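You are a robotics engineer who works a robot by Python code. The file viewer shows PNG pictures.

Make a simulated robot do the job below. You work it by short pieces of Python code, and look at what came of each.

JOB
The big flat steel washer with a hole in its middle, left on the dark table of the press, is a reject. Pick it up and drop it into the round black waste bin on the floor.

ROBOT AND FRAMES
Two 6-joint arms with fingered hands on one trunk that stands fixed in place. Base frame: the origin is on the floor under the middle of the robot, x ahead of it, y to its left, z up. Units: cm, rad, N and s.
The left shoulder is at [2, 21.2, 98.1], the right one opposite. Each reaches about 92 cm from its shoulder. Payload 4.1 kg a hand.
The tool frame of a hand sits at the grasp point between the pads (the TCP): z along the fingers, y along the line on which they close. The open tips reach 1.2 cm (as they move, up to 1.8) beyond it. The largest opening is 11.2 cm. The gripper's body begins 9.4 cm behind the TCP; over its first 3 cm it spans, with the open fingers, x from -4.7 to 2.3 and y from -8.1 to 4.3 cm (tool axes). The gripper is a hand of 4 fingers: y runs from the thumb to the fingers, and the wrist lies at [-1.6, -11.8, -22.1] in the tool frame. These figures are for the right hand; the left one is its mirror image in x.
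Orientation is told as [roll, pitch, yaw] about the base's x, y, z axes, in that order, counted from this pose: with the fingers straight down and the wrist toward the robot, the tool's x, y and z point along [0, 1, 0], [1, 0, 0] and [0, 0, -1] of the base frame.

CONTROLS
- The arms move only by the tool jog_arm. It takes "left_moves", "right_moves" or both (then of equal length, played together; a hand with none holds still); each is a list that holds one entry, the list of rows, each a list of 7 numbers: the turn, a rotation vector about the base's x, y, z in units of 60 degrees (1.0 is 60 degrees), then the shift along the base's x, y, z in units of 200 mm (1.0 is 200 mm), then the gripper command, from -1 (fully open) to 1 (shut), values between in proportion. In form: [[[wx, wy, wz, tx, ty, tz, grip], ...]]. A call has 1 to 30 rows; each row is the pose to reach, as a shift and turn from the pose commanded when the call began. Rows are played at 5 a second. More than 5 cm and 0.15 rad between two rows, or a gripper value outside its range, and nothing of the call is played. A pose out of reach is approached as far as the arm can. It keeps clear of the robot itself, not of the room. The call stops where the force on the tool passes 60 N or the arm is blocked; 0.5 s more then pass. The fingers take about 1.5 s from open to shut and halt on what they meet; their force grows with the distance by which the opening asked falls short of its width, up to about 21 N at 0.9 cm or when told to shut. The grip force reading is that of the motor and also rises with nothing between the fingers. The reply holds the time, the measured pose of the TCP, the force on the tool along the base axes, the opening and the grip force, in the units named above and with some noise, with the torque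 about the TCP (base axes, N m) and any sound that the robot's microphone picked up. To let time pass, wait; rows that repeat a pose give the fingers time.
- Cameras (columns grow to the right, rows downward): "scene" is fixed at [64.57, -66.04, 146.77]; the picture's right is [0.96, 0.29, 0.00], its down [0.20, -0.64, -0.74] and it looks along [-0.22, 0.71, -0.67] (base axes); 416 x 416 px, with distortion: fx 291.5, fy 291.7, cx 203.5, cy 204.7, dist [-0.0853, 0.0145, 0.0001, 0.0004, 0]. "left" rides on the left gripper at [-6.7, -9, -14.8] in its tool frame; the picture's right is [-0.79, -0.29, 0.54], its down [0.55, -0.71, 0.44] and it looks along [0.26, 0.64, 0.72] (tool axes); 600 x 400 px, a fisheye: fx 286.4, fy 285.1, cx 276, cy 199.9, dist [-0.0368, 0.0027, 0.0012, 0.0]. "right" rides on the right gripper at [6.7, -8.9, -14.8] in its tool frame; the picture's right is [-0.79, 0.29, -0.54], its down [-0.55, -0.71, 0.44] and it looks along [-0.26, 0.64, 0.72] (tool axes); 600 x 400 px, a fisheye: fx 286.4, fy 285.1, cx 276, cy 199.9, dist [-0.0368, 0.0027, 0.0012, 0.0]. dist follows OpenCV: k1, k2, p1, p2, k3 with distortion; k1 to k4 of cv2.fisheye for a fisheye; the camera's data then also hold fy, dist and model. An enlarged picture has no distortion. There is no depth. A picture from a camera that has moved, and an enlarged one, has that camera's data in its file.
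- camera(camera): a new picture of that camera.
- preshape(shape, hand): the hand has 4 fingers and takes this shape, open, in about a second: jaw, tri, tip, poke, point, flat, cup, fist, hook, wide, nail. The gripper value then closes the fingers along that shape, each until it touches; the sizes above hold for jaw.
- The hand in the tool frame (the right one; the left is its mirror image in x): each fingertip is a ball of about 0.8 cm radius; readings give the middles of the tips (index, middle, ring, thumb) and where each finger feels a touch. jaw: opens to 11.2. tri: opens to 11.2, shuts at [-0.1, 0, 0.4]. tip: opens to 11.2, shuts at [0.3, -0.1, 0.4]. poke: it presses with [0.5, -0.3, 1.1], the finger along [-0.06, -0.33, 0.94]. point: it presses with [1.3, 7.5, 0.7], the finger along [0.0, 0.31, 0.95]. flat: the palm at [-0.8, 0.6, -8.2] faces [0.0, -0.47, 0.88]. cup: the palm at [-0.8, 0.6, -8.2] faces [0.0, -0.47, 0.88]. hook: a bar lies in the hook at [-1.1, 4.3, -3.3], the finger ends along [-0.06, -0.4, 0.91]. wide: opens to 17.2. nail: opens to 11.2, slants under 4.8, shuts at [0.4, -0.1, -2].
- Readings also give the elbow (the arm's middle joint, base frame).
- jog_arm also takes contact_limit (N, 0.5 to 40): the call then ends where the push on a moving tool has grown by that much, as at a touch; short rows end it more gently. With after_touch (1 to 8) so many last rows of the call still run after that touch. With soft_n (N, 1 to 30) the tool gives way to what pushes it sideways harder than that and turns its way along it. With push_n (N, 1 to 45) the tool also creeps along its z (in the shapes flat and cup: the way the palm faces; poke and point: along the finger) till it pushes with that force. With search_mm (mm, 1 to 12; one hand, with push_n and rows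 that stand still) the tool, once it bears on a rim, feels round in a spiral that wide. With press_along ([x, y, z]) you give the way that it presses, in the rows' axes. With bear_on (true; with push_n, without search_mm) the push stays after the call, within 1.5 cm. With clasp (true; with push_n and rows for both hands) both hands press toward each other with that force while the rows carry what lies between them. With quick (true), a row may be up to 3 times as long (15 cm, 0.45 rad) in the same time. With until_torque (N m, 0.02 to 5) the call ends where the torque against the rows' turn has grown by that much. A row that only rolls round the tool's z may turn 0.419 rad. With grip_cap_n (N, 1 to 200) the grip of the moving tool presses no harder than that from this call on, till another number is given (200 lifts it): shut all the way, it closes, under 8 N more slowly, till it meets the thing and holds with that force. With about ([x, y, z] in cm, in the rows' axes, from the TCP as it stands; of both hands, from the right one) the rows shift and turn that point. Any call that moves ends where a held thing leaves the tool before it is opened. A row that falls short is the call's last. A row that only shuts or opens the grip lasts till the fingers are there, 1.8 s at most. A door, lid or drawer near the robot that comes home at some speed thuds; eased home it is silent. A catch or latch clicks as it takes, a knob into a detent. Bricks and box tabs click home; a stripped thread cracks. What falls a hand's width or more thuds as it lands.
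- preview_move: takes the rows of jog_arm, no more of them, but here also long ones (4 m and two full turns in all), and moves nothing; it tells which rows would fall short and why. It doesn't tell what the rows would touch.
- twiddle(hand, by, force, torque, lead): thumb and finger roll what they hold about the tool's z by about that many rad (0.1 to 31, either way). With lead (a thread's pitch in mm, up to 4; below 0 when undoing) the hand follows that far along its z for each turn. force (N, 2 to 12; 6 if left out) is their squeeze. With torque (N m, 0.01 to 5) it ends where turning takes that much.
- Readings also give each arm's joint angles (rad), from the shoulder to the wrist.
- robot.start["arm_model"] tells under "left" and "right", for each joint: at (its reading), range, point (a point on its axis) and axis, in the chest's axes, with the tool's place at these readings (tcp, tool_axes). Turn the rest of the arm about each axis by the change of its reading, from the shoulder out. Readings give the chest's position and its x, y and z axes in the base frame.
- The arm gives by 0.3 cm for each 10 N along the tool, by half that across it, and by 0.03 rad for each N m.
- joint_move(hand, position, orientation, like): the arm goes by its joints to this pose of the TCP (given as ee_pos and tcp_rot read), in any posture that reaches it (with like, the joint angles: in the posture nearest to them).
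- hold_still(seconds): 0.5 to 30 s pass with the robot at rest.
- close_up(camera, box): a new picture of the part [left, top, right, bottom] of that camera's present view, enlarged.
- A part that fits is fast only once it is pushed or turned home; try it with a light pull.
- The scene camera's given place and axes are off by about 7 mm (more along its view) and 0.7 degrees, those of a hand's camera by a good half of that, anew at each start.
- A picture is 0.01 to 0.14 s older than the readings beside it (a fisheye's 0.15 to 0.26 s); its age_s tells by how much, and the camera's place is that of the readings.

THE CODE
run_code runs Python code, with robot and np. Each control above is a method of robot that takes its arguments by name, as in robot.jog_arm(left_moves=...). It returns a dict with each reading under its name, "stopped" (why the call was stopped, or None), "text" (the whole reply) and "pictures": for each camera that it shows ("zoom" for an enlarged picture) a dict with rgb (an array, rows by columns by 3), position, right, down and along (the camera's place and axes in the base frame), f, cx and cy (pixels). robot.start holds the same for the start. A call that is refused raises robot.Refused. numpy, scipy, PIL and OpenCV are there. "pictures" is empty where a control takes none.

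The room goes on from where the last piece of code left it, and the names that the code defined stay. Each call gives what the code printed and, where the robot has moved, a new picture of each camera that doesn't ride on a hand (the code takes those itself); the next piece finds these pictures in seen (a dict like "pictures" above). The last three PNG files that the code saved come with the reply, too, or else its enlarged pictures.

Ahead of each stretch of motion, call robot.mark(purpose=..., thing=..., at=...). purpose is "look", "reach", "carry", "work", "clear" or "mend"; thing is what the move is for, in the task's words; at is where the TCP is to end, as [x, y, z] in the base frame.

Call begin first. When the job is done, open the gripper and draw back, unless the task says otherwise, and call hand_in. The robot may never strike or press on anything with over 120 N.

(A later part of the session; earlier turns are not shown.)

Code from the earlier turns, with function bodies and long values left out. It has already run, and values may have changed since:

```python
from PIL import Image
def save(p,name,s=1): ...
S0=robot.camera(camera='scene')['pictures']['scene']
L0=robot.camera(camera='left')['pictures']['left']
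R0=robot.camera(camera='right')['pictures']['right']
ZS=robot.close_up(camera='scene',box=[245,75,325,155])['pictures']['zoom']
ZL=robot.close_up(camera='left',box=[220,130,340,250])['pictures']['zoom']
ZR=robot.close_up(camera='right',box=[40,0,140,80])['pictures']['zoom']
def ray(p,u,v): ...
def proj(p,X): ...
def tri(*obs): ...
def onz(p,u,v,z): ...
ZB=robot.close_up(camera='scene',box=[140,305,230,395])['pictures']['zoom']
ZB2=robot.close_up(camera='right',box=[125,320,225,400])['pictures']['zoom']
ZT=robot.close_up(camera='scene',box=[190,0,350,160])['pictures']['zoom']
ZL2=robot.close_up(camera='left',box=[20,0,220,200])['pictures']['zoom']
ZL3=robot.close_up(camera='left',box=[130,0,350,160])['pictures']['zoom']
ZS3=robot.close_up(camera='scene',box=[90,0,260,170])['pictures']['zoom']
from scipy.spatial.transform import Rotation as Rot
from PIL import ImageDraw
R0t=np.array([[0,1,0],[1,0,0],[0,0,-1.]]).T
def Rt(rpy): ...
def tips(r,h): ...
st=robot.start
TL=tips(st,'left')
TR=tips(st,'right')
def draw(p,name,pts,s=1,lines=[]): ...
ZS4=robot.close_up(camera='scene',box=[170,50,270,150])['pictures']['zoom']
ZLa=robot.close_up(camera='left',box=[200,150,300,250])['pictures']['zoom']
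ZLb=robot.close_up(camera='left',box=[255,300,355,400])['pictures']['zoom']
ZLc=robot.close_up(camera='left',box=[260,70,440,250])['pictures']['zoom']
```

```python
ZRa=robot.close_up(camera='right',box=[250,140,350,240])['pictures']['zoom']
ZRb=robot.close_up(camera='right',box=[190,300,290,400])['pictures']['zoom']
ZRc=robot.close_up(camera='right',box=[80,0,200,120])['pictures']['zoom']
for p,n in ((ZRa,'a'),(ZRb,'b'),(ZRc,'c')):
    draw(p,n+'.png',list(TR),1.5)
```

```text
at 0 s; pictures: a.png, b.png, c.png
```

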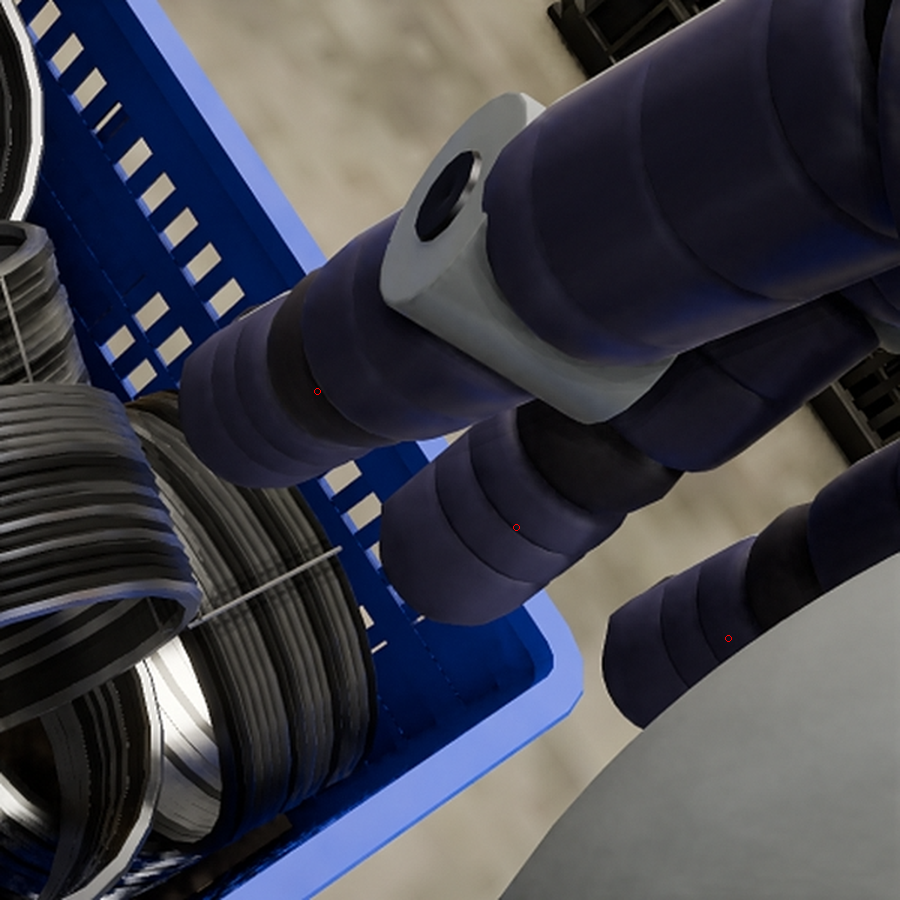

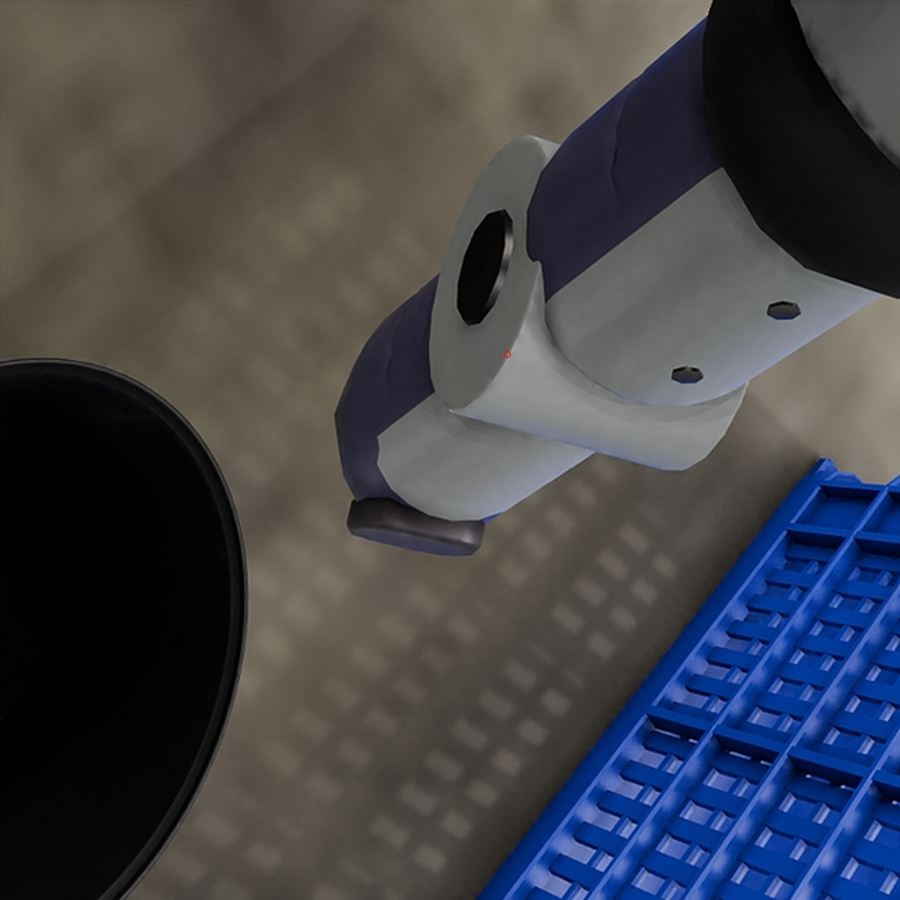

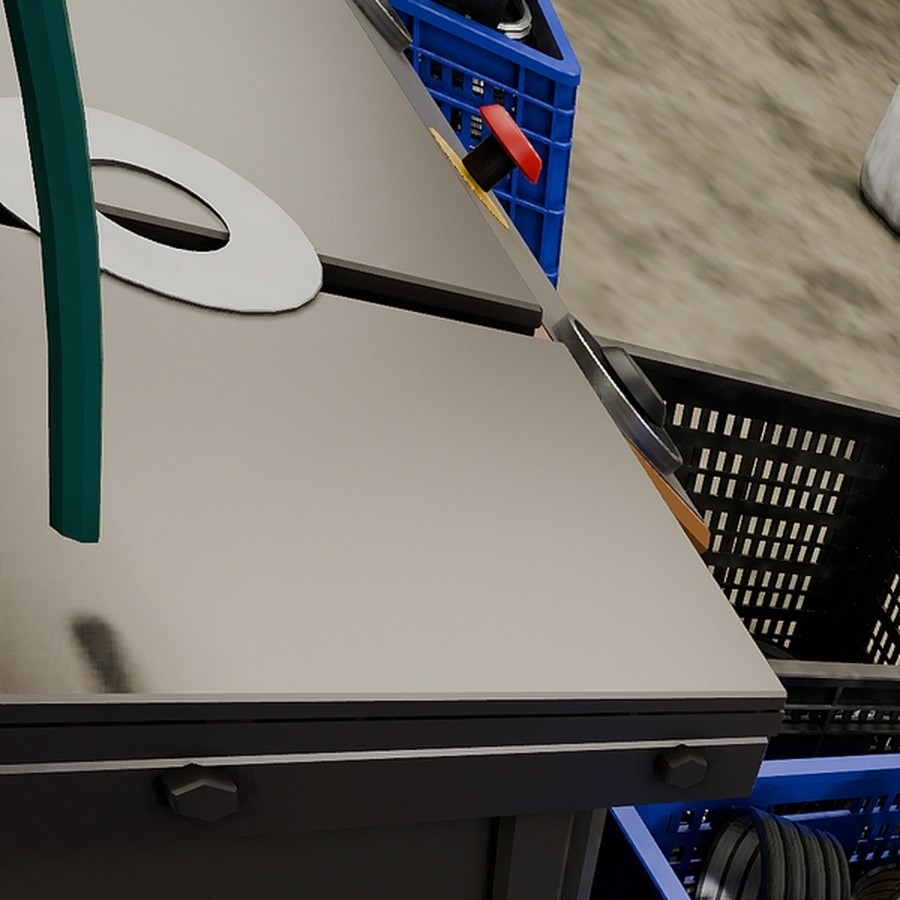

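```python
from scipy.optimize import least_squares
import scipy.ndimage as ndi
def corr(p,x):
    # x: rotvec(deg) and shift (cm) in the camera's own axes
    A=np.stack([p['right'],p['down'],p['along']],1)
    U,_,Vt=np.linalg.svd(A);A=U@Vt
    B=A@Rot.from_rotvec(np.radians(x[:3])).as_matrix()
    q=dict(p);q['right'],q['down'],q['along']=B.T;q['position']=np.array(p['position'])+A@x[3:6];return q
def P(p,u,v,s): return (p,u/s-0.5+0.5/s,v/s-0.5+0.5/s)
def cam(p):
    for k,c in (('S',S0),('L',L0),('R',R0)):
        if np.linalg.norm(np.array(p['position'])-c['position'])<1: return k
pts={
'corner':[P(ZLc,712,165,1.5),P(ZRc,784,692,1.5),P(ZS,609,791,2)],
'slotn':[P(ZLc,155,340,1.5),P(ZRc,562,342,1.5),P(ZS,724,531,2)],
'slotf':[P(ZLc,108,359,1.5),P(ZRc,537,303,1.5),P(ZS,734,509,2)],
'dieb':[P(ZLa,505,820,1.5),P(ZR,311,396,1),P(ZS,225,376,2)],
'hose':[P(ZLc,583,790,1.5),P(ZRc,75,532,1.5),P(ZS,57,543,2)],
'b1':[P(ZLc,765,335,1.5),P(ZRc,683,765,1.5),P(ZT,495,818,2)],
'b2':[P(ZLc,833,825,1.5),P(ZRc,201,793,1.5),P(ZT,279,762,2)],
'red':[P(ZL,18,27,1),P(ZRc,512,143,1.5),P(ZT,768,622,2)],
'ramb':[P(ZT,474,193,2),P(ZL2,563,515,1.5)],
'ramt':[P(ZT,481,92,2),P(ZL2,297,252,1.5)],
'ringtop':[P(ZT,391,235,2),P(ZL2,703,410,1.5)],
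'crate1':[P(S0,806,495,2.5),P(L0,678,178,2),],
'crate2':[P(S0,716,785,2.5),P(R0,472,540,2),P(L0,1090,297,2)],
}
del pts['crate1'],pts['crate2']
known=[(P(ZLa,655,357,1.5),'l',0),(P(ZLa,456,500,1.5),'l',1),(P(ZLa,240,613,1.5),'l',2),(P(ZLb,528,462,1.5),'l',3),
(P(ZRa,260,406,1.5),'r',0),(P(ZRa,460,546,1.5),'r',1),(P(ZRa,676,660,1.5),'r',2),(P(ZRb,438,420,1.5),'r',3),
(P(ZS4,174,768,2.4),'r',3),(P(ZS4,675,808,2.4),'r',2),(P(ZS4,828,304,2.4),'l',0),(P(ZR,365,330,1.5),'l',0)]
outer=[P(ZLa,*a,1.5) for a in [(745,149),(835,180),(885,250),(895,340),(850,480),(760,590),(660,645),(540,654),(470,612),(640,172)]]+\
 [P(ZS,*a,2) for a in [(272,415),(370,376),(520,442),(420,485),(300,386),(480,398),(310,463),(495,472)]]+\
 [P(ZRc,*a,1.5) for a in [(322,275),(255,312),(150,292),(270,195),(150,128),(10,97)]]
inner=[P(ZLa,*a,1.5) for a in [(747,350),(725,430),(660,492),(612,505),(565,488),(546,430),(720,297)]]+\
 [P(ZS,*a,2) for a in [(341,424),(390,405),(449,432),(400,451)]]+[P(ZRc,*a,1.5) for a in [(229,235),(195,251),(110,160),(185,187)]]
names=list(pts)
X0=np.array([tri(*pts[n])[0] for n in names])
ci={'S':0,'L':1,'R':2}
def res(x):
    C=x[:18].reshape(3,6);X=x[18:18+3*len(names)].reshape(-1,3);w=x[-8:];r=[]
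    cp=lambda p:corr(p,C[ci[cam(p)]])
    for i,sg in enumerate((1,.55,.55)):
        r+=list(C[i,:3]/(0.6*sg))+list(C[i,3:]/(0.6*sg))
    def rr(o,Xp,sig):
        a,d=ray(cp(o[0]),o[1],o[2]);v=Xp-a;return list((v-d*(v@d))/sig)
    for n,Xp in zip(names,X):
        for o in pts[n]: r+=rr(o,Xp,0.08 if n in('corner','slotn','slotf') else 0.25)
        if n in('corner','slotn','slotf','dieb'): r.append((Xp[2]-w[2]+0.15)/0.08)
    for o,h,i in known:
        Xp=(TL if h=='l' else TR)[i]+np.array([0,0,-w[5]])+np.array([.936,.351,0])*(w[6] if i<3 else w[7])
        r+=rr(o,Xp,0.12)
    r+=[w[5]/0.4,w[6]/0.2,w[7]/0.2]
    for L,rad in ((outer,w[3]),(inner,w[4])):
        for o in L:
            q=onz(cp(o[0]),o[1],o[2],w[2]);r.append((np.linalg.norm(q[:2]-w[:2])-rad)/0.1)
    return np.array(r)
x0=np.r_[np.zeros(18),X0.ravel(),61,60,90,6,2.5,0,0,0]
sol=least_squares(res,x0,loss='soft_l1')
x=sol.x;C=x[:18].reshape(3,6);print(sol.cost,len(sol.fun));print(C.round(2))
for n,Xp in zip(names,x[18:-8].reshape(-1,3)):print(n,Xp.round(2))
print(x[-8:].round(2))
cov=np.linalg.inv(sol.jac.T@sol.jac);print(np.sqrt(np.diag(cov))[-8:].round(2))
```

```text
18.793312809344194 190
[[-0.72  0.1  -0.39 -0.27  0.3   0.47]
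 [-0.2  -0.23  0.23 -0.41 -0.45  0.29]
 [-0.6   0.4  -0.22  0.32 -0.27  0.3 ]]
corner [73.66 34.59 87.83]
slotn [77.38 56.9  87.93]
slotf [77.77 59.48 87.86]
dieb [54.96 65.42 87.91]
hose [50.86 43.24 89.91]
b1 [68.73 34.62 84.  ]
b2 [50.61 37.64 84.01]
red [92.45 83.   81.91]
ramb [ 57.62  53.11 123.38]
ramt [ 56.96  52.59 129.4 ]
ringtop [ 53.01  44.83 122.08]
[ 6.301e+01  6.224e+01  8.805e+01  5.520e+00  2.360e+00  3.000e-02
 -1.500e-01 -1.700e-01]
[0.23 0.26 0.36 0.04 0.03 0.27 0.19 0.19]
at 0 s; pictures: none, as the robot has not moved
```

```python
def cp(p): return corr(p,C[ci[cam(p)]])
def T(*obs): return tri(*[(cp(o[0]),o[1],o[2]) for o in obs])
def Z(p,u,v,s,z): 
    o=P(p,u,v,s);return onz(cp(p),o[1],o[2],z)
zt=88.0
W=np.array([63.01,62.24]);ang=np.arctan2(22.31,3.72)-np.pi/2
U=np.array([np.cos(ang),np.sin(ang)]);V=np.array([-U[1],U[0]])
uv=lambda X:np.r_[(np.array(X)[:2]-W)@U,(np.array(X)[:2]-W)@V,X[2]].round(2)
print('ang',np.degrees(ang))
for n,o in {'diebase top':[P(ZS,232,300,2),P(ZR,297,354,1),P(ZLa,378,745,1.5)],
 'dieblock top':[P(ZS,246,136,2),P(ZR,193,211,1)],'dieblock bot':[P(ZS,232,222,2),P(ZR,220,277,1)],
 'clamp foot':[P(ZS4,750,650,2.4),P(ZR,235,442,1)],
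 'clamp top':[P(ZS4,757,537,2.4),P(ZR,197,365,1)],
 'clamp top far':[P(ZS4,829,457,2.4),P(ZR,147,276,1)],
 'ringbot':[P(ZT,369,390,2),P(ZR,345,185,1),P(ZLc,135,180,1.5)],
 }.items():
    X,e=T(*o);print(n,X,e,uv(X))
print('table back corner',Z(ZS3,352,578,2,zt),uv(Z(ZS3,352,578,2,zt)))
print('slot edges',[uv(Z(ZLa,*a,1.5,zt)) for a in [(830,5),(810,160),(743,610),(700,890),(730,5),(708,145),(618,662),(580,890)]])
print('ram',uv([57.62,53.11,123.38]),uv([56.96,52.59,129.4]),'ringtop',uv([53.01,44.83,122.08]),'hose',uv([50.86,43.24,89.91]))
# ring outline on its plane
def onplane(o,n,d):
    a,b=ray(cp(o[0]),o[1],o[2]);n=np.array(n);return a+b*(d-a@n)/(b@n)
n3=np.r_[U,0]
for a in [(158,150),(230,390),(350,540),(530,602),(760,485),(825,290),(780,80)]:
    print('ring',uv(onplane(P(ZL3,*a,1.5),n3,np.array([53.0,44.8,0])@n3)))
# bin
rimS=[P(ZB,*a,2) for a in [(410,75),(660,320),(390,612),(139,365),(220,160),(590,145),(590,520),(215,540)]]
rimR=[P(ZB2,*a,1) for a in [(370,140),(503,290),(280,558),(145,410),(200,245),(450,440),(470,190),(180,510)]]
def rb(x): return [np.linalg.norm(onz(cp(o[0]),o[1],o[2],x[2])[:2]-x[:2])-x[3] for o in rimS+rimR]
sb=least_squares(rb,[42,-21,26,12]);print('bin',sb.x.round(2),np.round(sb.fun,2))
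print('bin foot',Z(ZB,420,742,2,0),Z(ZB,250,620,2,0),Z(ZB,595,620,2,0))
# wrist cap
AM=st['arm_model']['left']
def fk(q,AM=AM):
    R=np.eye(3);t=np.zeros(3);ps=[];ax=[]
    for i in range(7):
        p=np.array(AM['point'][i]);a=np.array(AM['axis'][i])
        ps.append(R@p+t);ax.append(R@a)
        if np.linalg.norm(a)>0:
            Ri=Rot.from_rotvec(a/np.linalg.norm(a)*(q[i]-AM['at'][i])).as_matrix()
            t=t+R@(p-Ri@p);R=R@Ri
    c=np.array([0,0,98.1])
    return R@np.array(AM['tcp'])+t+c,R@np.array(AM['tool_axes']).T,np.array(ps)+c,np.array(ax)
q0=np.array(st['left_joint angles'])
_,_,ps,ax=fk(q0)
o=P(ZS3,546,137,2);a,d=ray(cp(ZS3),o[1],o[2])
ss=np.linspace(-9,0,91);e=[np.linalg.norm(np.cross(ps[5]+s*ax[5]-a,d)) for s in ss];print('cap',ss[np.argmin(e)],min(e))
draw(cp(ZS3),'a.png',list(ps)+list(TL)+[L0['position']],2.4,[[ps[5]-5*ax[5],ps[5]+5*ax[5]],ps])
```

```text
ang -9.46648675079434
diebase top [54.82 65.02 91.79] [0.08, 0.05, 0.07] [-8.54  1.4  91.79]
dieblock top [53.61 72.93 96.19] [0.01, 0.01] [-11.03   9.    96.19]
dieblock bot [53.61 72.77 92.25] [0.02, 0.02] [-11.     8.84  92.25]
clamp foot [46.57 57.73 87.96] [0.07, 0.07] [-15.47  -7.15  87.96]
clamp top [46.44 57.36 93.62] [0.07, 0.07] [-15.54  -7.54  93.62]
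clamp top far [47.99 67.04 93.7 ] [0.02, 0.02] [-15.6    2.26  93.7 ]
ringbot [ 53.    44.7  111.77] [0.13, 0.1, 0.03] [ -6.99 -18.95 111.77]
table back corner [ 9.7742244  44.80463299 88.        ] [-49.64 -25.95  88.  ]
slot edges [array([ 8.49, -2.93, 88.  ]), array([ 4.75, -3.01, 88.  ]), array([-4.82, -3.01, 88.  ]), array([-10.01,  -2.99,  88.  ]), array([ 9.18, -0.39, 88.  ]), array([ 5.68, -0.44, 88.  ]), array([-5.61, -0.4 , 88.  ]), array([-9.94, -0.42, 88.  ])]
ram [ -3.81  -9.89 123.38] [ -4.38 -10.51 129.4 ] ringtop [ -7.   -18.82 122.08] hose [ -8.86 -20.74  89.91]
ring [ -7.01 -16.14 121.39]
ring [ -7.01 -13.91 118.74]
ring [ -7.01 -13.38 115.5 ]
ring [ -7.01 -15.87 112.49]
ring [ -7.01 -21.51 112.77]
ring [ -7.01 -23.66 115.19]
ring [ -7.01 -24.03 117.63]
bin [ 42.78 -22.47  26.71  12.01] [ 0.02  0.03  0.05  0.02 -0.04  0.21  0.14 -0.04 -0.13  0.14  0.18  0.02
 -0.12 -0.24 -0.19 -0.04]
bin foot [ 46.0735678  -31.86962893   0.        ] [ 35.69993888 -29.28924947   0.        ] [ 52.92554763 -23.93242998   0.        ]
cap -9.0 0.43171644999150754
at 0 s; pictures: a.png
```

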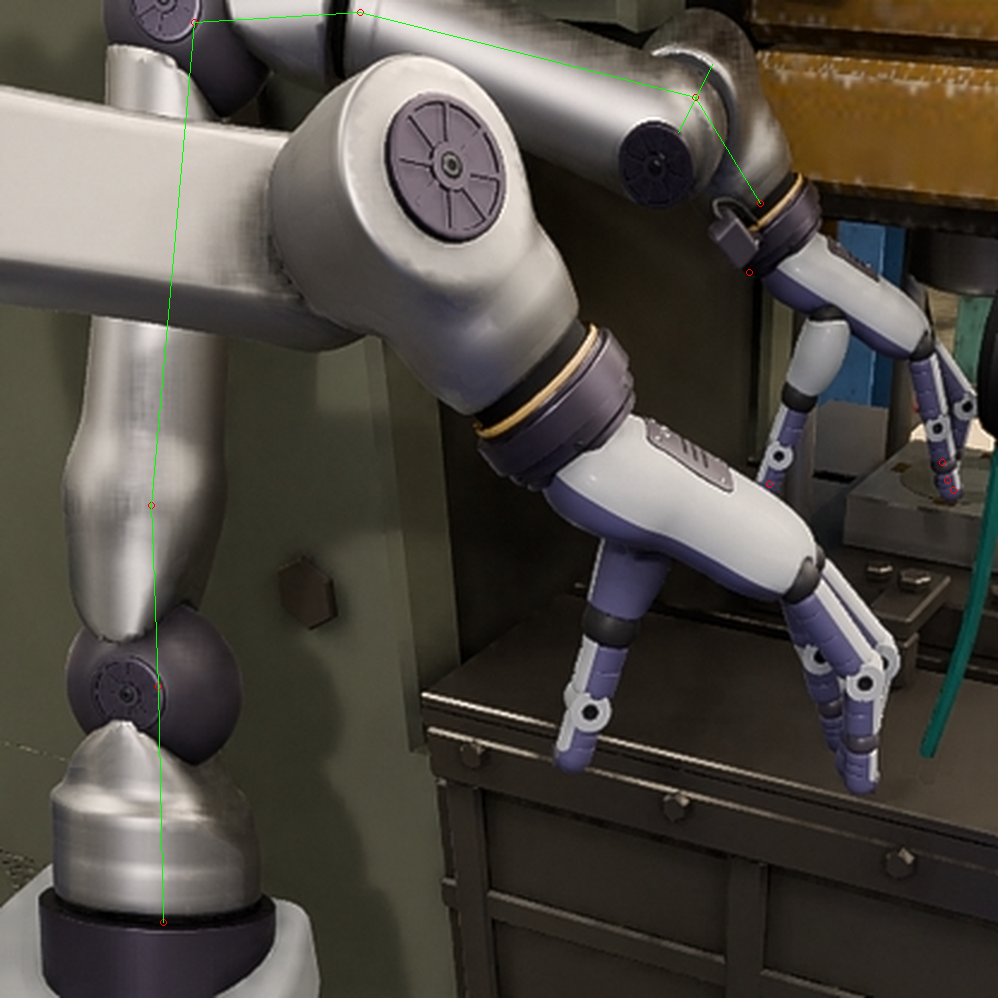

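```python
ZW=robot.close_up(camera='scene',box=[165,0,245,80])['pictures']['zoom']
ZW2=robot.close_up(camera='scene',box=[110,0,210,100])['pictures']['zoom']
AR=st['arm_model']['right'];qr=np.array(st['right_joint angles'])
_,_,psr,axr=fk(qr,AR)
def circ(c,a,r,n=40):
    a=a/np.linalg.norm(a);e=np.cross(a,[0.1,0.2,1]);e/=np.linalg.norm(e);f=np.cross(a,e)
    t=np.linspace(0,2*np.pi,n);return c+r*(np.outer(np.cos(t),e)+np.outer(np.sin(t),f))
for nm,o,p5,a5 in (('L',P(ZS3,546,137,2),ps[5],ax[5]),('R',P(ZS3,375,138,2),psr[5],axr[5])):
    a,d=ray(cp(ZS3),o[1],o[2]);ss=np.linspace(-16,16,321);e=[np.linalg.norm(np.cross(p5+s*a5-a,d)) for s in ss];print(nm,ss[np.argmin(e)],min(e))
draw(cp(ZW),'a.png',list(ps),2.4,[[ps[5]-10*ax[5],ps[5]+6*ax[5]],ps,circ(ps[5]-10*ax[5],ax[5],3),circ(ps[5],ax[5],4.5),circ(ps[5]+5*ax[5],ax[5],4)])
draw(cp(ZW2),'b.png',list(psr),2.4,[[psr[5]-6*axr[5],psr[5]+10*axr[5]],psr,circ(psr[5]-6*axr[5],axr[5],4)])
```

```text
L -9.8 0.2809051934181495
R -3.799999999999999 0.3311544760058215
at 0 s; pictures: a.png, b.png
```

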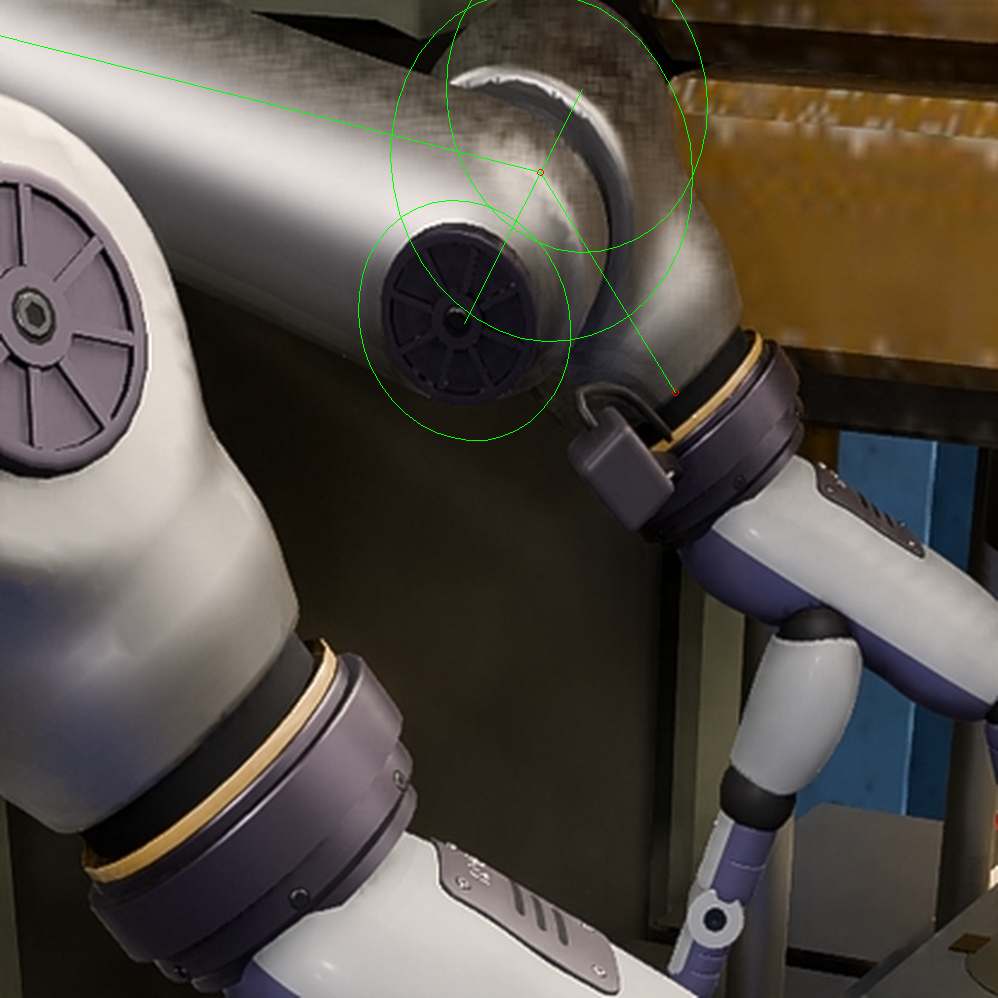

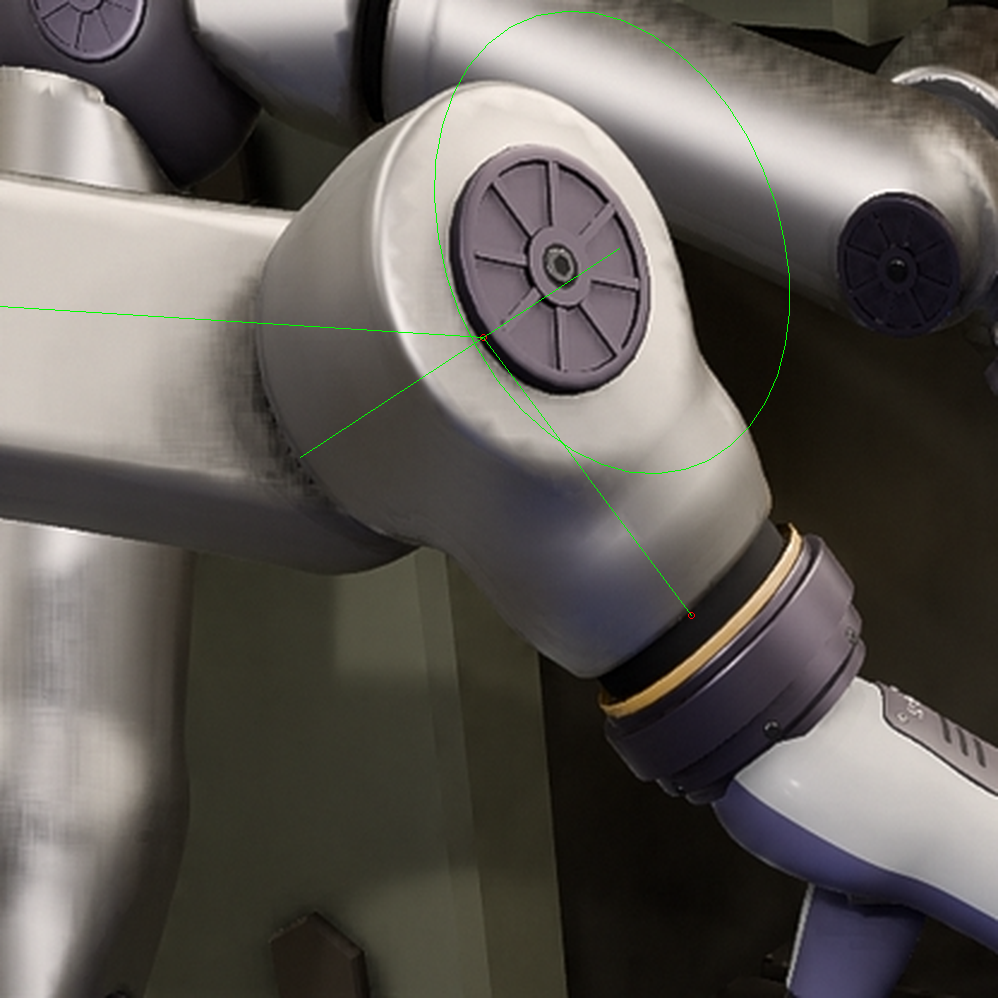

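```python
X,e=T(P(ZT,430,222,2),P(ZL2,530,795,1.5));print('plate low',uv(X),e)
X,e=T(P(ZT,432,200,2),P(ZL2,440,750,1.5));print('plate up',uv(X),e)
print('die centre',uv(Z(ZT,340,428,2,96.2)))
rng=np.array(AM['range'])
def ik(p,R,q=None):
    q=np.array(q0 if q is None else q,float);idx=[0,1,3,4,5,6]
    def f(y):
        qq=q.copy();qq[idx]=y;t,Rr,_,_=fk(qq);return np.r_[t-p,30*Rot.from_matrix(Rr@R.T).as_rotvec()]
    s=least_squares(f,np.clip(q[idx],rng[idx,0]+1e-6,rng[idx,1]-1e-6),bounds=(rng[idx,0],rng[idx,1]));qq=q.copy();qq[idx]=s.x;return qq,np.linalg.norm(s.fun)
def spheres(q,AM_=AM,mir=1,open_=2.5):
    t,R,ps,ax=fk(q,AM_);S=[]
    w=ps[5];a=ax[5]*mir
    S+=[('wrist',w,4.8),('wrist',w-4*a,4.3),('cap',w-7.3*a,3.3)]
    for k in np.linspace(0.15,1,6): S.append(('fore',(w-6*a)*(1-k)+ps[4]*k,4.2))
    for k in np.linspace(0,1,3): S.append(('elbow',ps[4]*(1-k)+ps[3]*k,6))
    for k in np.linspace(0.2,1,5): S.append(('upper',ps[3]*(1-k)+ps[1]*k,5.5))
    d=(ps[6]-w)/np.linalg.norm(ps[6]-w)
    for k in (4,7,9.5): S.append(('flange',w+k*d,4.0))
    tl=lambda v:t+R@(np.array(v)*[mir,1,1])
    S+=[('cam',tl([-5.8,-9.5,-16]),2.4),('palm',tl([1,-3,-12]),3.5),('palm',tl([1,1,-9]),3.5),('thumb',tl([0,-5,-8]),2.2),
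        ('thumb',tl([0,-open_-2,-3]),1.4),('thumb',tl([0,-open_,0]),0.85),('fing',tl([-.5,open_+2,-4]),1.4),('fing',tl([-.5,open_,0]),0.85),('fing',tl([3,4,-5]),2.2)]
    return S
def boxd(p,lo,hi):
    d=np.maximum(np.maximum(np.array(lo)-p,p-np.array(hi)),0);return np.linalg.norm(d)
def segd(p,a,b):
    a=np.array(a,float);b=np.array(b,float);k=np.clip((p-a)@(b-a)/((b-a)@(b-a)),0,1);return np.linalg.norm(p-a-k*(b-a))
def obst(X):
    p=np.r_[(X[:2]-W)@U,(X[:2]-W)@V,X[2]]
    r=np.hypot(p[1]+18.8,p[2]-117)
    return {'ram':boxd(p,[-45,-10.5,122.8],[-3.6,50,200]),'plate':boxd(p,[-40,-1,119.5],[-6.5,50,125]),
     'ring':np.hypot(p[0]+7,max(r-4.1,0))-1.5,'rod':segd(p,[-7,-18.8,122],[-7,-18.8,200])-.8,
     'hose':min(segd(p,[-7,-18.9,112],[-7.3,-19.3,100]),segd(p,[-7.3,-19.3,100],[-8.9,-20.7,90]))-.6,
     'diebase':boxd(p,[-40,1.3,80],[-8.4,35,91.8]),'dieblock':boxd(p,[-33,8.8,80],[-11,30,96.3]),'clamp':boxd(p,[-20.5,-7.6,80],[-15.4,4,95]),
     'table':boxd(p,[-50,-26.5,0],[15.5,60,88])+1.0,'frame':boxd(p,[-120,-23,0],[-48,60,250])}
def clear(q,extra=[],**k):
    best={}
    for n,c,r in spheres(q,**k)+extra:
        for o,d in obst(c).items():
            if d-r<best.get(o,(99,))[0]: best[o]=(round(float(d-r),1),n)
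    return best
print('start',clear(q0,open_=6.4))
for yaw in (-0.3,-0.166,0,0.1,0.2,0.3,0.36,0.45,0.55):
    R=Rt([0,0,yaw]);p=np.r_[W-3.94*R[:2,1]+0.4*R[:2,0],88.8]
    q,e=ik(p,R);c=clear(q);print(yaw,p.round(1),round(e,2),q.round(2),{k:v for k,v in c.items() if v[0]<7 and k!='table'})
```

```text
plate low [ -9.47   1.42 118.71] [0.02, 0.02]
plate up [ -9.61   0.42 121.39] [0.95, 0.95]
die centre [-19.39  17.57  96.2 ]
start {'ram': (4.1, 'flange'), 'plate': (11.4, 'fing'), 'ring': (2.1, 'fing'), 'rod': (7.7, 'palm'), 'hose': (4.4, 'fing'), 'diebase': (20.7, 'fing'), 'dieblock': (24.0, 'fing'), 'clamp': (13.3, 'fing'), 'table': (19.1, 'fing'), 'frame': (4.5, 'elbow')}
-0.3 [59.4 63.8 88.8] 1.55 [ 0.61  1.04  0.    0.17  0.25  1.32 -1.01] {'ram': (5.2, 'cap'), 'plate': (2.0, 'cap'), 'diebase': (-0.5, 'thumb'), 'dieblock': (5.6, 'flange'), 'clamp': (3.8, 'thumb')}
-0.166 [59.2 63.3 88.8] 0.07 [ 0.6   1.04  0.    0.18  0.19  1.28 -0.87] {'ram': (5.2, 'cap'), 'plate': (2.2, 'cap'), 'diebase': (-0.5, 'thumb'), 'dieblock': (5.8, 'flange'), 'clamp': (4.5, 'thumb')}
0 [59.1 62.6 88.8] 0.0 [ 0.57  0.82  0.    0.72  0.12  0.9  -0.72] {'ram': (3.2, 'elbow'), 'plate': (3.0, 'wrist'), 'ring': (5.6, 'fore'), 'diebase': (0.9, 'thumb'), 'dieblock': (6.9, 'palm'), 'clamp': (4.6, 'thumb')}
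0.1 [59.  62.2 88.8] 0.0 [ 0.54  0.76  0.    0.86  0.04  0.76 -0.58] {'ram': (3.2, 'elbow'), 'plate': (3.8, 'wrist'), 'ring': (4.2, 'cap'), 'diebase': (1.7, 'thumb'), 'clamp': (4.7, 'thumb')}
0.2 [59.1 61.8 88.8] 0.0 [ 0.52  0.72  0.    0.99 -0.07  0.65 -0.4 ] {'ram': (3.6, 'elbow'), 'plate': (4.2, 'wrist'), 'ring': (2.8, 'cap'), 'hose': (6.6, 'cap'), 'diebase': (2.6, 'thumb'), 'clamp': (4.9, 'thumb')}
0.3 [59.1 61.5 88.8] 0.0 [ 0.5   0.69  0.    1.1  -0.21  0.56 -0.18] {'ram': (4.3, 'elbow'), 'plate': (4.8, 'wrist'), 'ring': (1.6, 'cap'), 'hose': (4.7, 'cap'), 'diebase': (3.4, 'thumb'), 'clamp': (5.3, 'thumb')}
0.36 [59.2 61.2 88.8] 0.0 [ 0.49  0.67  0.    1.16 -0.32  0.51 -0.02] {'ram': (4.8, 'elbow'), 'plate': (5.2, 'wrist'), 'ring': (1.3, 'cap'), 'hose': (3.7, 'cap'), 'diebase': (3.9, 'thumb'), 'clamp': (5.5, 'thumb')}
0.45 [59.3 60.9 88.8] 0.0 [ 0.47  0.66  0.    1.25 -0.51  0.46  0.24] {'ram': (5.4, 'elbow'), 'plate': (5.9, 'wrist'), 'ring': (1.3, 'cap'), 'hose': (2.5, 'cap'), 'diebase': (4.6, 'fing'), 'clamp': (5.9, 'thumb')}
0.55 [59.4 60.5 88.8] 0.0 [ 0.46  0.64  0.    1.33 -0.73  0.44  0.55] {'ram': (6.0, 'elbow'), 'plate': (6.8, 'wrist'), 'ring': (1.8, 'cap'), 'hose': (1.7, 'cap'), 'diebase': (4.3, 'fing'), 'clamp': (6.4, 'thumb')}
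at 0 s; pictures: none, as the robot has not moved
```

```python
from scipy.interpolate import CubicSpline, make_interp_spline, BSpline
from scipy.optimize import minimize
IDX=[0,1,3,4,5,6]
def ik(p,R,q=None,AM_=AM):
    q=np.array(q0 if q is None else q,float)
    for _ in range(40):
        t,Rr,ps,ax=fk(q,AM_)
        e=np.r_[p-t,30*Rot.from_matrix(R@Rr.T).as_rotvec()]
        if np.linalg.norm(e)<0.02:break
        J=np.array([np.r_[np.cross(ax[i],t-ps[i]),30*ax[i]] for i in IDX]).T
        d=np.linalg.solve(J.T@J+0.5*np.eye(6),J.T@e);q[IDX]+=d*min(1,0.3/np.abs(d).max())
    return q,np.linalg.norm(e)
def xy(u,v): return W+u*U+v*V
def bez(cps,n,ease=True):
    cps=np.array(cps,float);k=min(3,len(cps)-1)
    kn=np.r_[np.zeros(k),np.linspace(0,1,len(cps)-k+1),np.ones(k)]
    sp=BSpline(kn,cps,k);tt=np.linspace(0,1,400);Q=sp(tt)
    s=np.r_[0,np.cumsum(np.sqrt((np.diff(Q[:,:3],axis=0)**2).sum(1)+(20**2)*(np.diff(Q[:,3:6],axis=0)**2).sum(1)))]
    a=np.arange(1,n+1)/n
    if ease: a=0.35*a+0.65*(0.5-0.5*np.cos(np.pi*a))
    return sp(np.interp(a*s[-1],s,tt))
def Rypr(r,p,y): # tilt in the hand's own heading, then yaw
    return Rt([r,p,y])
def check(path,q=None,extra=None,opens=None,show=True):
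    q=q0 if q is None else q;out=[]
    for i,w in enumerate(path):
        R=Rt(w[3:6]);q,e=ik(w[:3],R,q)
        c=clear(q,extra(w[:3],R) if extra else [],open_=2.6 if opens is None else opens[i])
        out.append((q,c))
        if show: print(i,w[:6].round(2),round(e,1),{k:v for k,v in c.items() if v[0]<4})
    return out
yawG=0.15;RG=Rt([0,0,yawG])
G=W-3.9*RG[:2,1]+(0.4+0.55)*RG[:2,0];print(G,uv(np.r_[G,0]))
p0=np.array(st['left_ee_pos'])
cps=[np.r_[p0,0,0,.359],np.r_[xy(-16.5,-16.3),99.5,0,-.03,.33],np.r_[xy(-11,-13.5),94,0,-.06,.27],np.r_[xy(-6,-6),92.5,0,-.03,.19],np.r_[G,91.8,0,0,yawG]]
pathA=bez(cps,18)
gA=np.minimum(-1+1.25*np.arange(1,19)/8,0.25)
out=check(pathA,opens=(1-gA)/2*11.2/2+0.8)
def rows(path,grip,p,R):
    rs=[]
    for w,g in zip(path,np.broadcast_to(grip,len(path))):
        rv=Rot.from_matrix(Rt(w[3:6])@R.T).as_rotvec()
        rs.append([float(a) for a in np.r_[rv/(np.pi/3),(w[:3]-p)/20,g]])
    return [rs]
rA=rows(pathA,gA,p0,Rt(st['left_tcp_rot']))
print(robot.preview_move(left_moves=rA)['text'])
```

```text
[59.01182657 62.59652381] [-4.   -0.31  0.  ]
0 [ 43.32  48.4  106.28   0.    -0.     0.36] 0.0 {'ring': (2.5, 'fing')}
1 [ 4.3470e+01  4.8480e+01  1.0529e+02  0.0000e+00 -1.0000e-02  3.5000e-01] 0.0 {'ring': (3.2, 'fing')}
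2 [ 4.3710e+01  4.8610e+01  1.0403e+02  0.0000e+00 -1.0000e-02  3.5000e-01] 0.0 {}
3 [ 4.4100e+01  4.8780e+01  1.0255e+02  0.0000e+00 -2.0000e-02  3.4000e-01] 0.0 {}
4 [ 4.4700e+01  4.9040e+01  1.0092e+02  0.0000e+00 -3.0000e-02  3.3000e-01] 0.0 {}
5 [ 4.556e+01  4.943e+01  9.922e+01  0.000e+00 -3.000e-02  3.200e-01] 0.0 {}
6 [ 4.675e+01  4.999e+01  9.760e+01  0.000e+00 -4.000e-02  3.000e-01] 0.0 {'frame': (3.7, 'elbow')}
7 [ 4.823e+01  5.078e+01  9.620e+01  0.000e+00 -4.000e-02  2.900e-01] 0.0 {'frame': (3.6, 'elbow')}
8 [ 4.986e+01  5.181e+01  9.508e+01  0.000e+00 -4.000e-02  2.700e-01] 0.0 {'ram': (3.7, 'wrist'), 'frame': (3.6, 'elbow')}
9 [ 5.150e+01  5.305e+01  9.421e+01  0.000e+00 -4.000e-02  2.500e-01] 0.0 {'ram': (3.3, 'wrist'), 'frame': (3.6, 'elbow')}
10 [ 5.304e+01  5.445e+01  9.355e+01  0.000e+00 -4.000e-02  2.300e-01] 0.0 {'ram': (3.1, 'wrist'), 'clamp': (3.1, 'thumb'), 'frame': (3.9, 'elbow')}
11 [ 5.442e+01  5.592e+01  9.305e+01  0.000e+00 -3.000e-02  2.100e-01] 0.0 {'ram': (3.2, 'wrist'), 'clamp': (2.5, 'thumb')}
12 [ 5.563e+01  5.738e+01  9.267e+01  0.000e+00 -3.000e-02  2.000e-01] 0.0 {'ram': (3.4, 'fore'), 'ring': (2.9, 'cap'), 'clamp': (2.9, 'thumb')}
13 [ 5.665e+01  5.878e+01  9.239e+01  0.000e+00 -2.000e-02  1.800e-01] 0.0 {'ram': (2.4, 'fore'), 'plate': (3.2, 'wrist'), 'ring': (2.1, 'cap'), 'clamp': (3.6, 'thumb')}
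14 [ 5.749e+01  6.004e+01  9.217e+01  0.000e+00 -1.000e-02  1.700e-01] 0.0 {'ram': (1.8, 'fore'), 'plate': (2.2, 'wrist'), 'ring': (2.0, 'cap')}
15 [ 5.816e+01  6.111e+01  9.201e+01  0.000e+00 -1.000e-02  1.600e-01] 0.0 {'ram': (1.7, 'fore'), 'plate': (1.5, 'wrist'), 'ring': (2.4, 'cap'), 'diebase': (3.4, 'thumb')}
16 [58.66 61.97 91.88  0.   -0.    0.15] 0.0 {'ram': (1.6, 'fore'), 'plate': (1.1, 'wrist'), 'ring': (2.9, 'cap'), 'diebase': (2.6, 'thumb')}
17 [59.01 62.6  91.8   0.    0.    0.15] 0.0 {'ram': (1.7, 'fore'), 'plate': (0.9, 'wrist'), 'ring': (3.4, 'cap'), 'diebase': (2.1, 'thumb'), 'table': (3.9, 'thumb')}
every row is in reach
left fingertips at the last pose, as now bent (base frame): [[65.4, 62.4, 91.3], [65.2, 64.7, 91.3], [64.9, 67.0, 91.7], [52.7, 61.7, 91.5]]
at 0 s; pictures: scene
```

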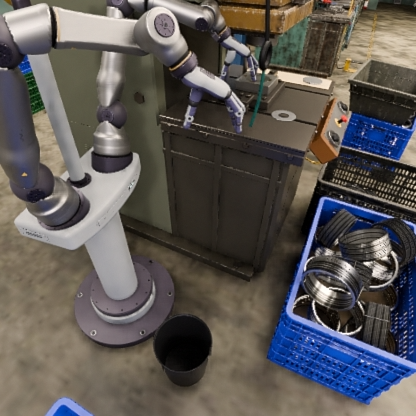

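```python
np.set_printoptions(suppress=True,linewidth=160)
def obst(X):
    p=np.r_[(X[:2]-W)@U,(X[:2]-W)@V,X[2]]
    r=np.hypot(p[1]+18.8,p[2]-117)
    return {'ram':boxd(p,[-45,-10.5,123.0],[-3.6,50,200]),'plate':boxd(p,[-40,1.0,118.5],[-9,50,125]),
     'ring':np.hypot(p[0]+7,max(r-4.1,0))-1.5,'rod':segd(p,[-7,-18.8,122],[-7,-18.8,200])-.8,
     'hose':min(segd(p,[-7,-18.9,112],[-7.3,-19.3,100]),segd(p,[-7.3,-19.3,100],[-8.9,-20.7,90]))-.6,
     'diebase':boxd(p,[-40,1.3,80],[-8.4,35,91.8]),'dieblock':boxd(p,[-33,8.8,80],[-11,30,96.3]),'clamp':boxd(p,[-20.5,-7.6,80],[-15.4,4,95]),
     'table':boxd(p,[-50,-26.5,0],[15.5,60,88]),'frame':boxd(p,[-120,-23,0],[-48,60,250])}
H1=np.r_[xy(-6.3,-4.3),91.6]
cps=[np.r_[p0,0,0,.359],np.r_[xy(-17,-16.3),99.5,0,-.02,.32],np.r_[xy(-12,-13.5),93.5,0,-.03,.25],np.r_[H1,0,0,.17]]
pathA=bez(cps,15)
gA=np.minimum(-1+1.25*np.arange(1,16)/8,0.25)
out=check(pathA,opens=(1-gA)/2*11.2/2+0.8)
robot.mark(purpose='reach',thing='the big flat steel washer',at=[float(a) for a in np.r_[G,88.8]])
r=robot.preshape(shape='nail',hand='left');print(r['text'])
rA=rows(pathA,gA,p0,Rt(st['left_tcp_rot']))
r=robot.jog_arm(left_moves=rA);print(r['text'])
r1=r
L1=robot.camera(camera='left')['pictures']['left'];save(L1,'a.png',2)
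ZS5=robot.close_up(camera='scene',box=[195,5,325,135])['pictures']['zoom'];save(ZS5,'b.png',2.4)
```

```text
0 [ 43.28  48.42 106.25   0.    -0.     0.35] 0.0 {'ring': (2.6, 'fing')}
1 [ 43.41  48.53 105.17   0.    -0.     0.35] 0.0 {'ring': (3.4, 'fing')}
2 [ 43.7   48.72 103.79   0.    -0.01   0.34] 0.0 {}
3 [ 44.19  49.02 102.19   0.    -0.01   0.33] 0.0 {}
4 [ 44.93  49.47 100.46   0.    -0.01   0.31] 0.0 {}
5 [45.95 50.1  98.73  0.   -0.02  0.3 ] 0.0 {'ram': (3.8, 'wrist'), 'frame': (3.8, 'elbow')}
6 [47.19 50.93 97.1   0.   -0.02  0.28] 0.0 {'ram': (3.3, 'wrist'), 'frame': (3.6, 'elbow')}
7 [48.59 51.95 95.67  0.   -0.02  0.26] 0.0 {'ram': (3.0, 'wrist'), 'frame': (3.7, 'elbow')}
8 [50.05 53.1  94.48  0.   -0.02  0.24] 0.0 {'ram': (2.9, 'wrist'), 'frame': (3.4, 'elbow')}
9 [51.47 54.34 93.54  0.   -0.01  0.22] 0.0 {'ram': (3.0, 'wrist'), 'clamp': (2.9, 'thumb'), 'frame': (3.5, 'elbow')}
10 [52.79 55.56 92.83  0.   -0.01  0.21] 0.0 {'ram': (3.4, 'wrist'), 'clamp': (1.8, 'thumb'), 'table': (3.9, 'thumb'), 'frame': (3.9, 'elbow')}
11 [53.93 56.7  92.32  0.   -0.01  0.19] 0.0 {'ram': (3.8, 'wrist'), 'clamp': (1.6, 'thumb'), 'table': (3.4, 'thumb')}
12 [54.88 57.69 91.97  0.   -0.    0.18] 0.0 {'ram': (3.4, 'fore'), 'ring': (3.1, 'cap'), 'clamp': (2.1, 'thumb'), 'table': (3.1, 'thumb')}
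13 [55.6  58.48 91.74  0.   -0.    0.18] 0.0 {'ram': (2.9, 'fore'), 'ring': (2.6, 'cap'), 'clamp': (2.7, 'thumb'), 'table': (2.9, 'fing')}
14 [56.09 59.03 91.6   0.    0.    0.17] 0.0 {'ram': (2.6, 'fore'), 'ring': (2.4, 'cap'), 'clamp': (3.1, 'thumb'), 'table': (2.7, 'thumb')}
time_s: 0.9
left_ee_pos: [43.23, 48.35, 107.0]
left_tcp_rot: [0.0, -0.001, 0.359]
left_ft_force: [-0.4, 0.7, 0.3]
left_moment: [-0.01, -0.03, 0.02]
left_width: 10.83
left_grasp_force: 0.1
left_shape: nail
left_fingertips: [[-1.14, 6.27, 0.4], [1.12, -1.52, -3.45], [2.83, -1.83, -3.61], [-0.01, -6.39, 0.11]]
left_joint angles: [0.236, -0.023, 0.0, 1.831, -0.576, 0.646, 0.353]
left_elbow: [4.62, 34.74, 132.95]
right_ee_pos: [46.44, 0.06, 110.99]
right_tcp_rot: [-0.001, -0.001, 0.36]
right_ft_force: [-0.1, 0.1, 0.0]
right_moment: [-0.03, -0.01, 0.0]
right_width: 11.18
right_grasp_force: 0.1
right_shape: jaw
right_fingertips: [[1.2, 6.34, 0.39], [-1.11, 6.38, 0.35], [-3.38, 6.43, -0.05], [0.03, -6.41, 0.18]]
right_joint angles: [-0.778, 0.302, 0.0, 1.772, -0.681, 0.792, 0.731]
right_elbow: [12.33, -23.5, 134.0]
chest position: [-0.07, 0.06, 97.99]
chest axes: [[1.0, 0.0, 0.0], [0.0, 1.0, 0.0], [0.0, 0.0, 1.0]]
time_s: 4.4
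left_ee_pos: [56.37, 59.09, 91.53]
left_tcp_rot: [-0.001, -0.001, 0.168]
left_ft_force: [0.3, 0.5, 0.0]
left_moment: [-0.01, -0.01, 0.03]
left_width: 4.24
left_grasp_force: 0.0
left_shape: nail
left_fingertips: [[-0.9, 2.8, -1.99], [1.15, -1.65, -3.48], [2.76, -2.19, -4.53], [-0.12, -2.85, -1.78]]
left_joint angles: [0.496, 0.571, 0.0, 1.21, -0.077, 0.588, -0.398]
left_elbow: [22.31, 41.63, 121.91]
right_ee_pos: [46.43, 0.07, 110.99]
right_tcp_rot: [-0.001, -0.001, 0.36]
right_ft_force: [-0.2, 0.6, 0.1]
right_moment: [-0.01, 0.02, 0.0]
right_width: 11.18
right_grasp_force: 0.0
right_shape: jaw
right_fingertips: [[1.2, 6.34, 0.39], [-1.11, 6.38, 0.35], [-3.38, 6.43, -0.05], [0.03, -6.41, 0.18]]
right_joint angles: [-0.778, 0.302, 0.0, 1.772, -0.681, 0.792, 0.731]
right_elbow: [12.33, -23.5, 134.0]
left joints allow a turn about the tool's z of: [0.698, 0.0]
chest position: [-0.07, 0.06, 97.99]
chest axes: [[1.0, 0.0, 0.0], [0.0, 1.0, 0.0], [0.0, 0.0, 1.0]]
at 4 s; pictures: scene, a.png, b.png
```

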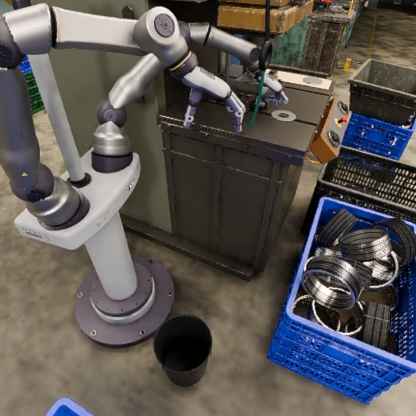

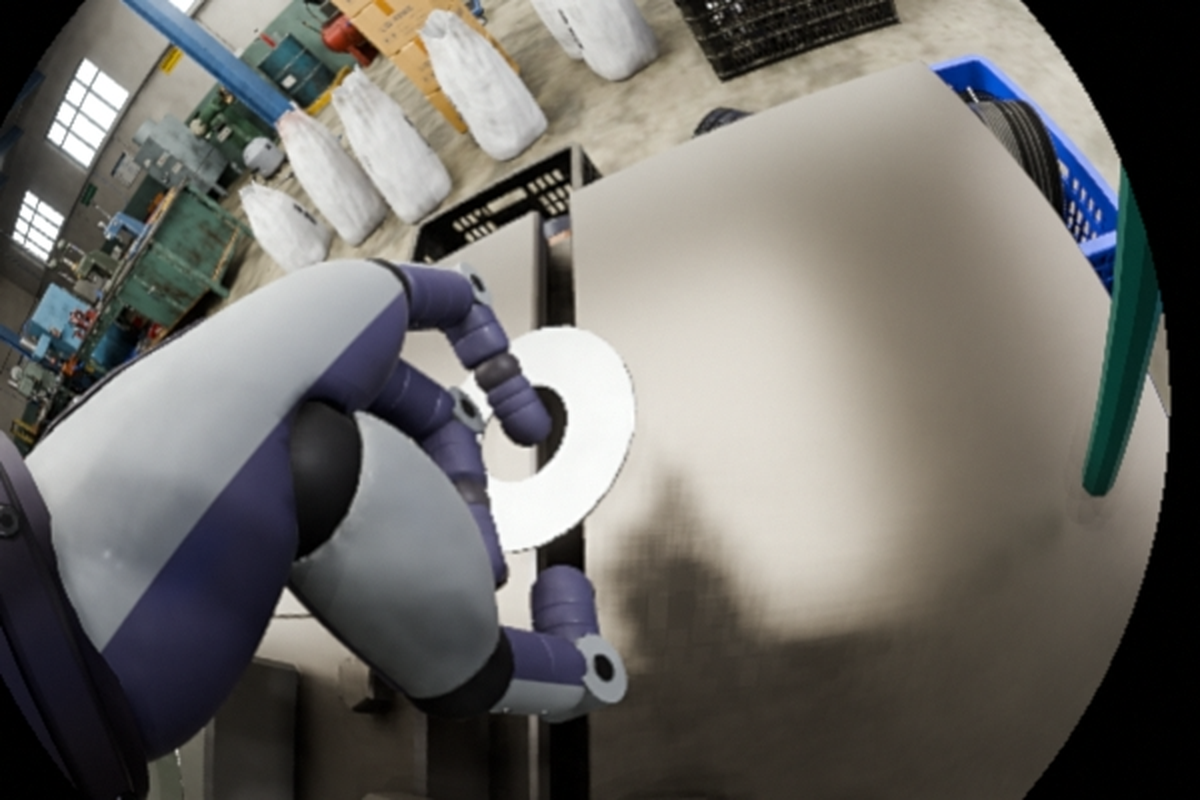

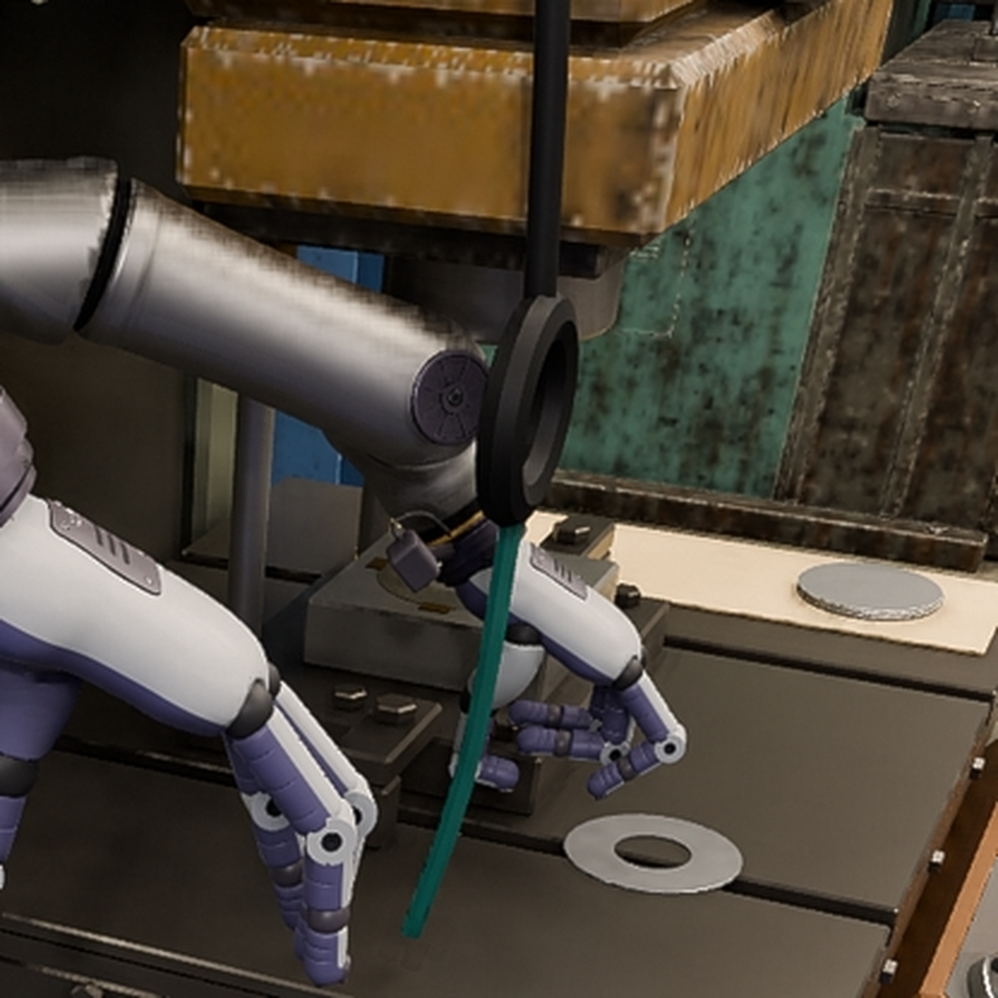

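```python
ZL5=robot.close_up(camera='left',box=[200,150,340,290])['pictures']['zoom']
ZL6=robot.close_up(camera='left',box=[200,250,340,390])['pictures']['zoom']
ZS6=robot.close_up(camera='scene',box=[240,70,305,135])['pictures']['zoom']
T1=tips(r1,'left')
def cL(p): return corr(p,C[1])
def cS(p): return corr(p,C[0])
def cR(p): return corr(p,C[2])
def model_lines(W=W,z=88.05,ro=5.52,ri=2.36):
    zz=np.array([0,0,1.])
    return [circ(np.r_[W,z],zz,ro),circ(np.r_[W,z],zz,ri),[np.r_[xy(u,-0.4),88] for u in np.linspace(-15,15,20)],[np.r_[xy(u,-3),88] for u in np.linspace(-15,15,20)]]
draw(cL(ZL5),'a.png',list(T1),1.6,model_lines())
draw(cL(ZL6),'b.png',list(T1),1.6,model_lines())
draw(cS(ZS6),'c.png',list(T1),2.4,model_lines())
```

```text
at 4 s; pictures: a.png, b.png, c.png
```

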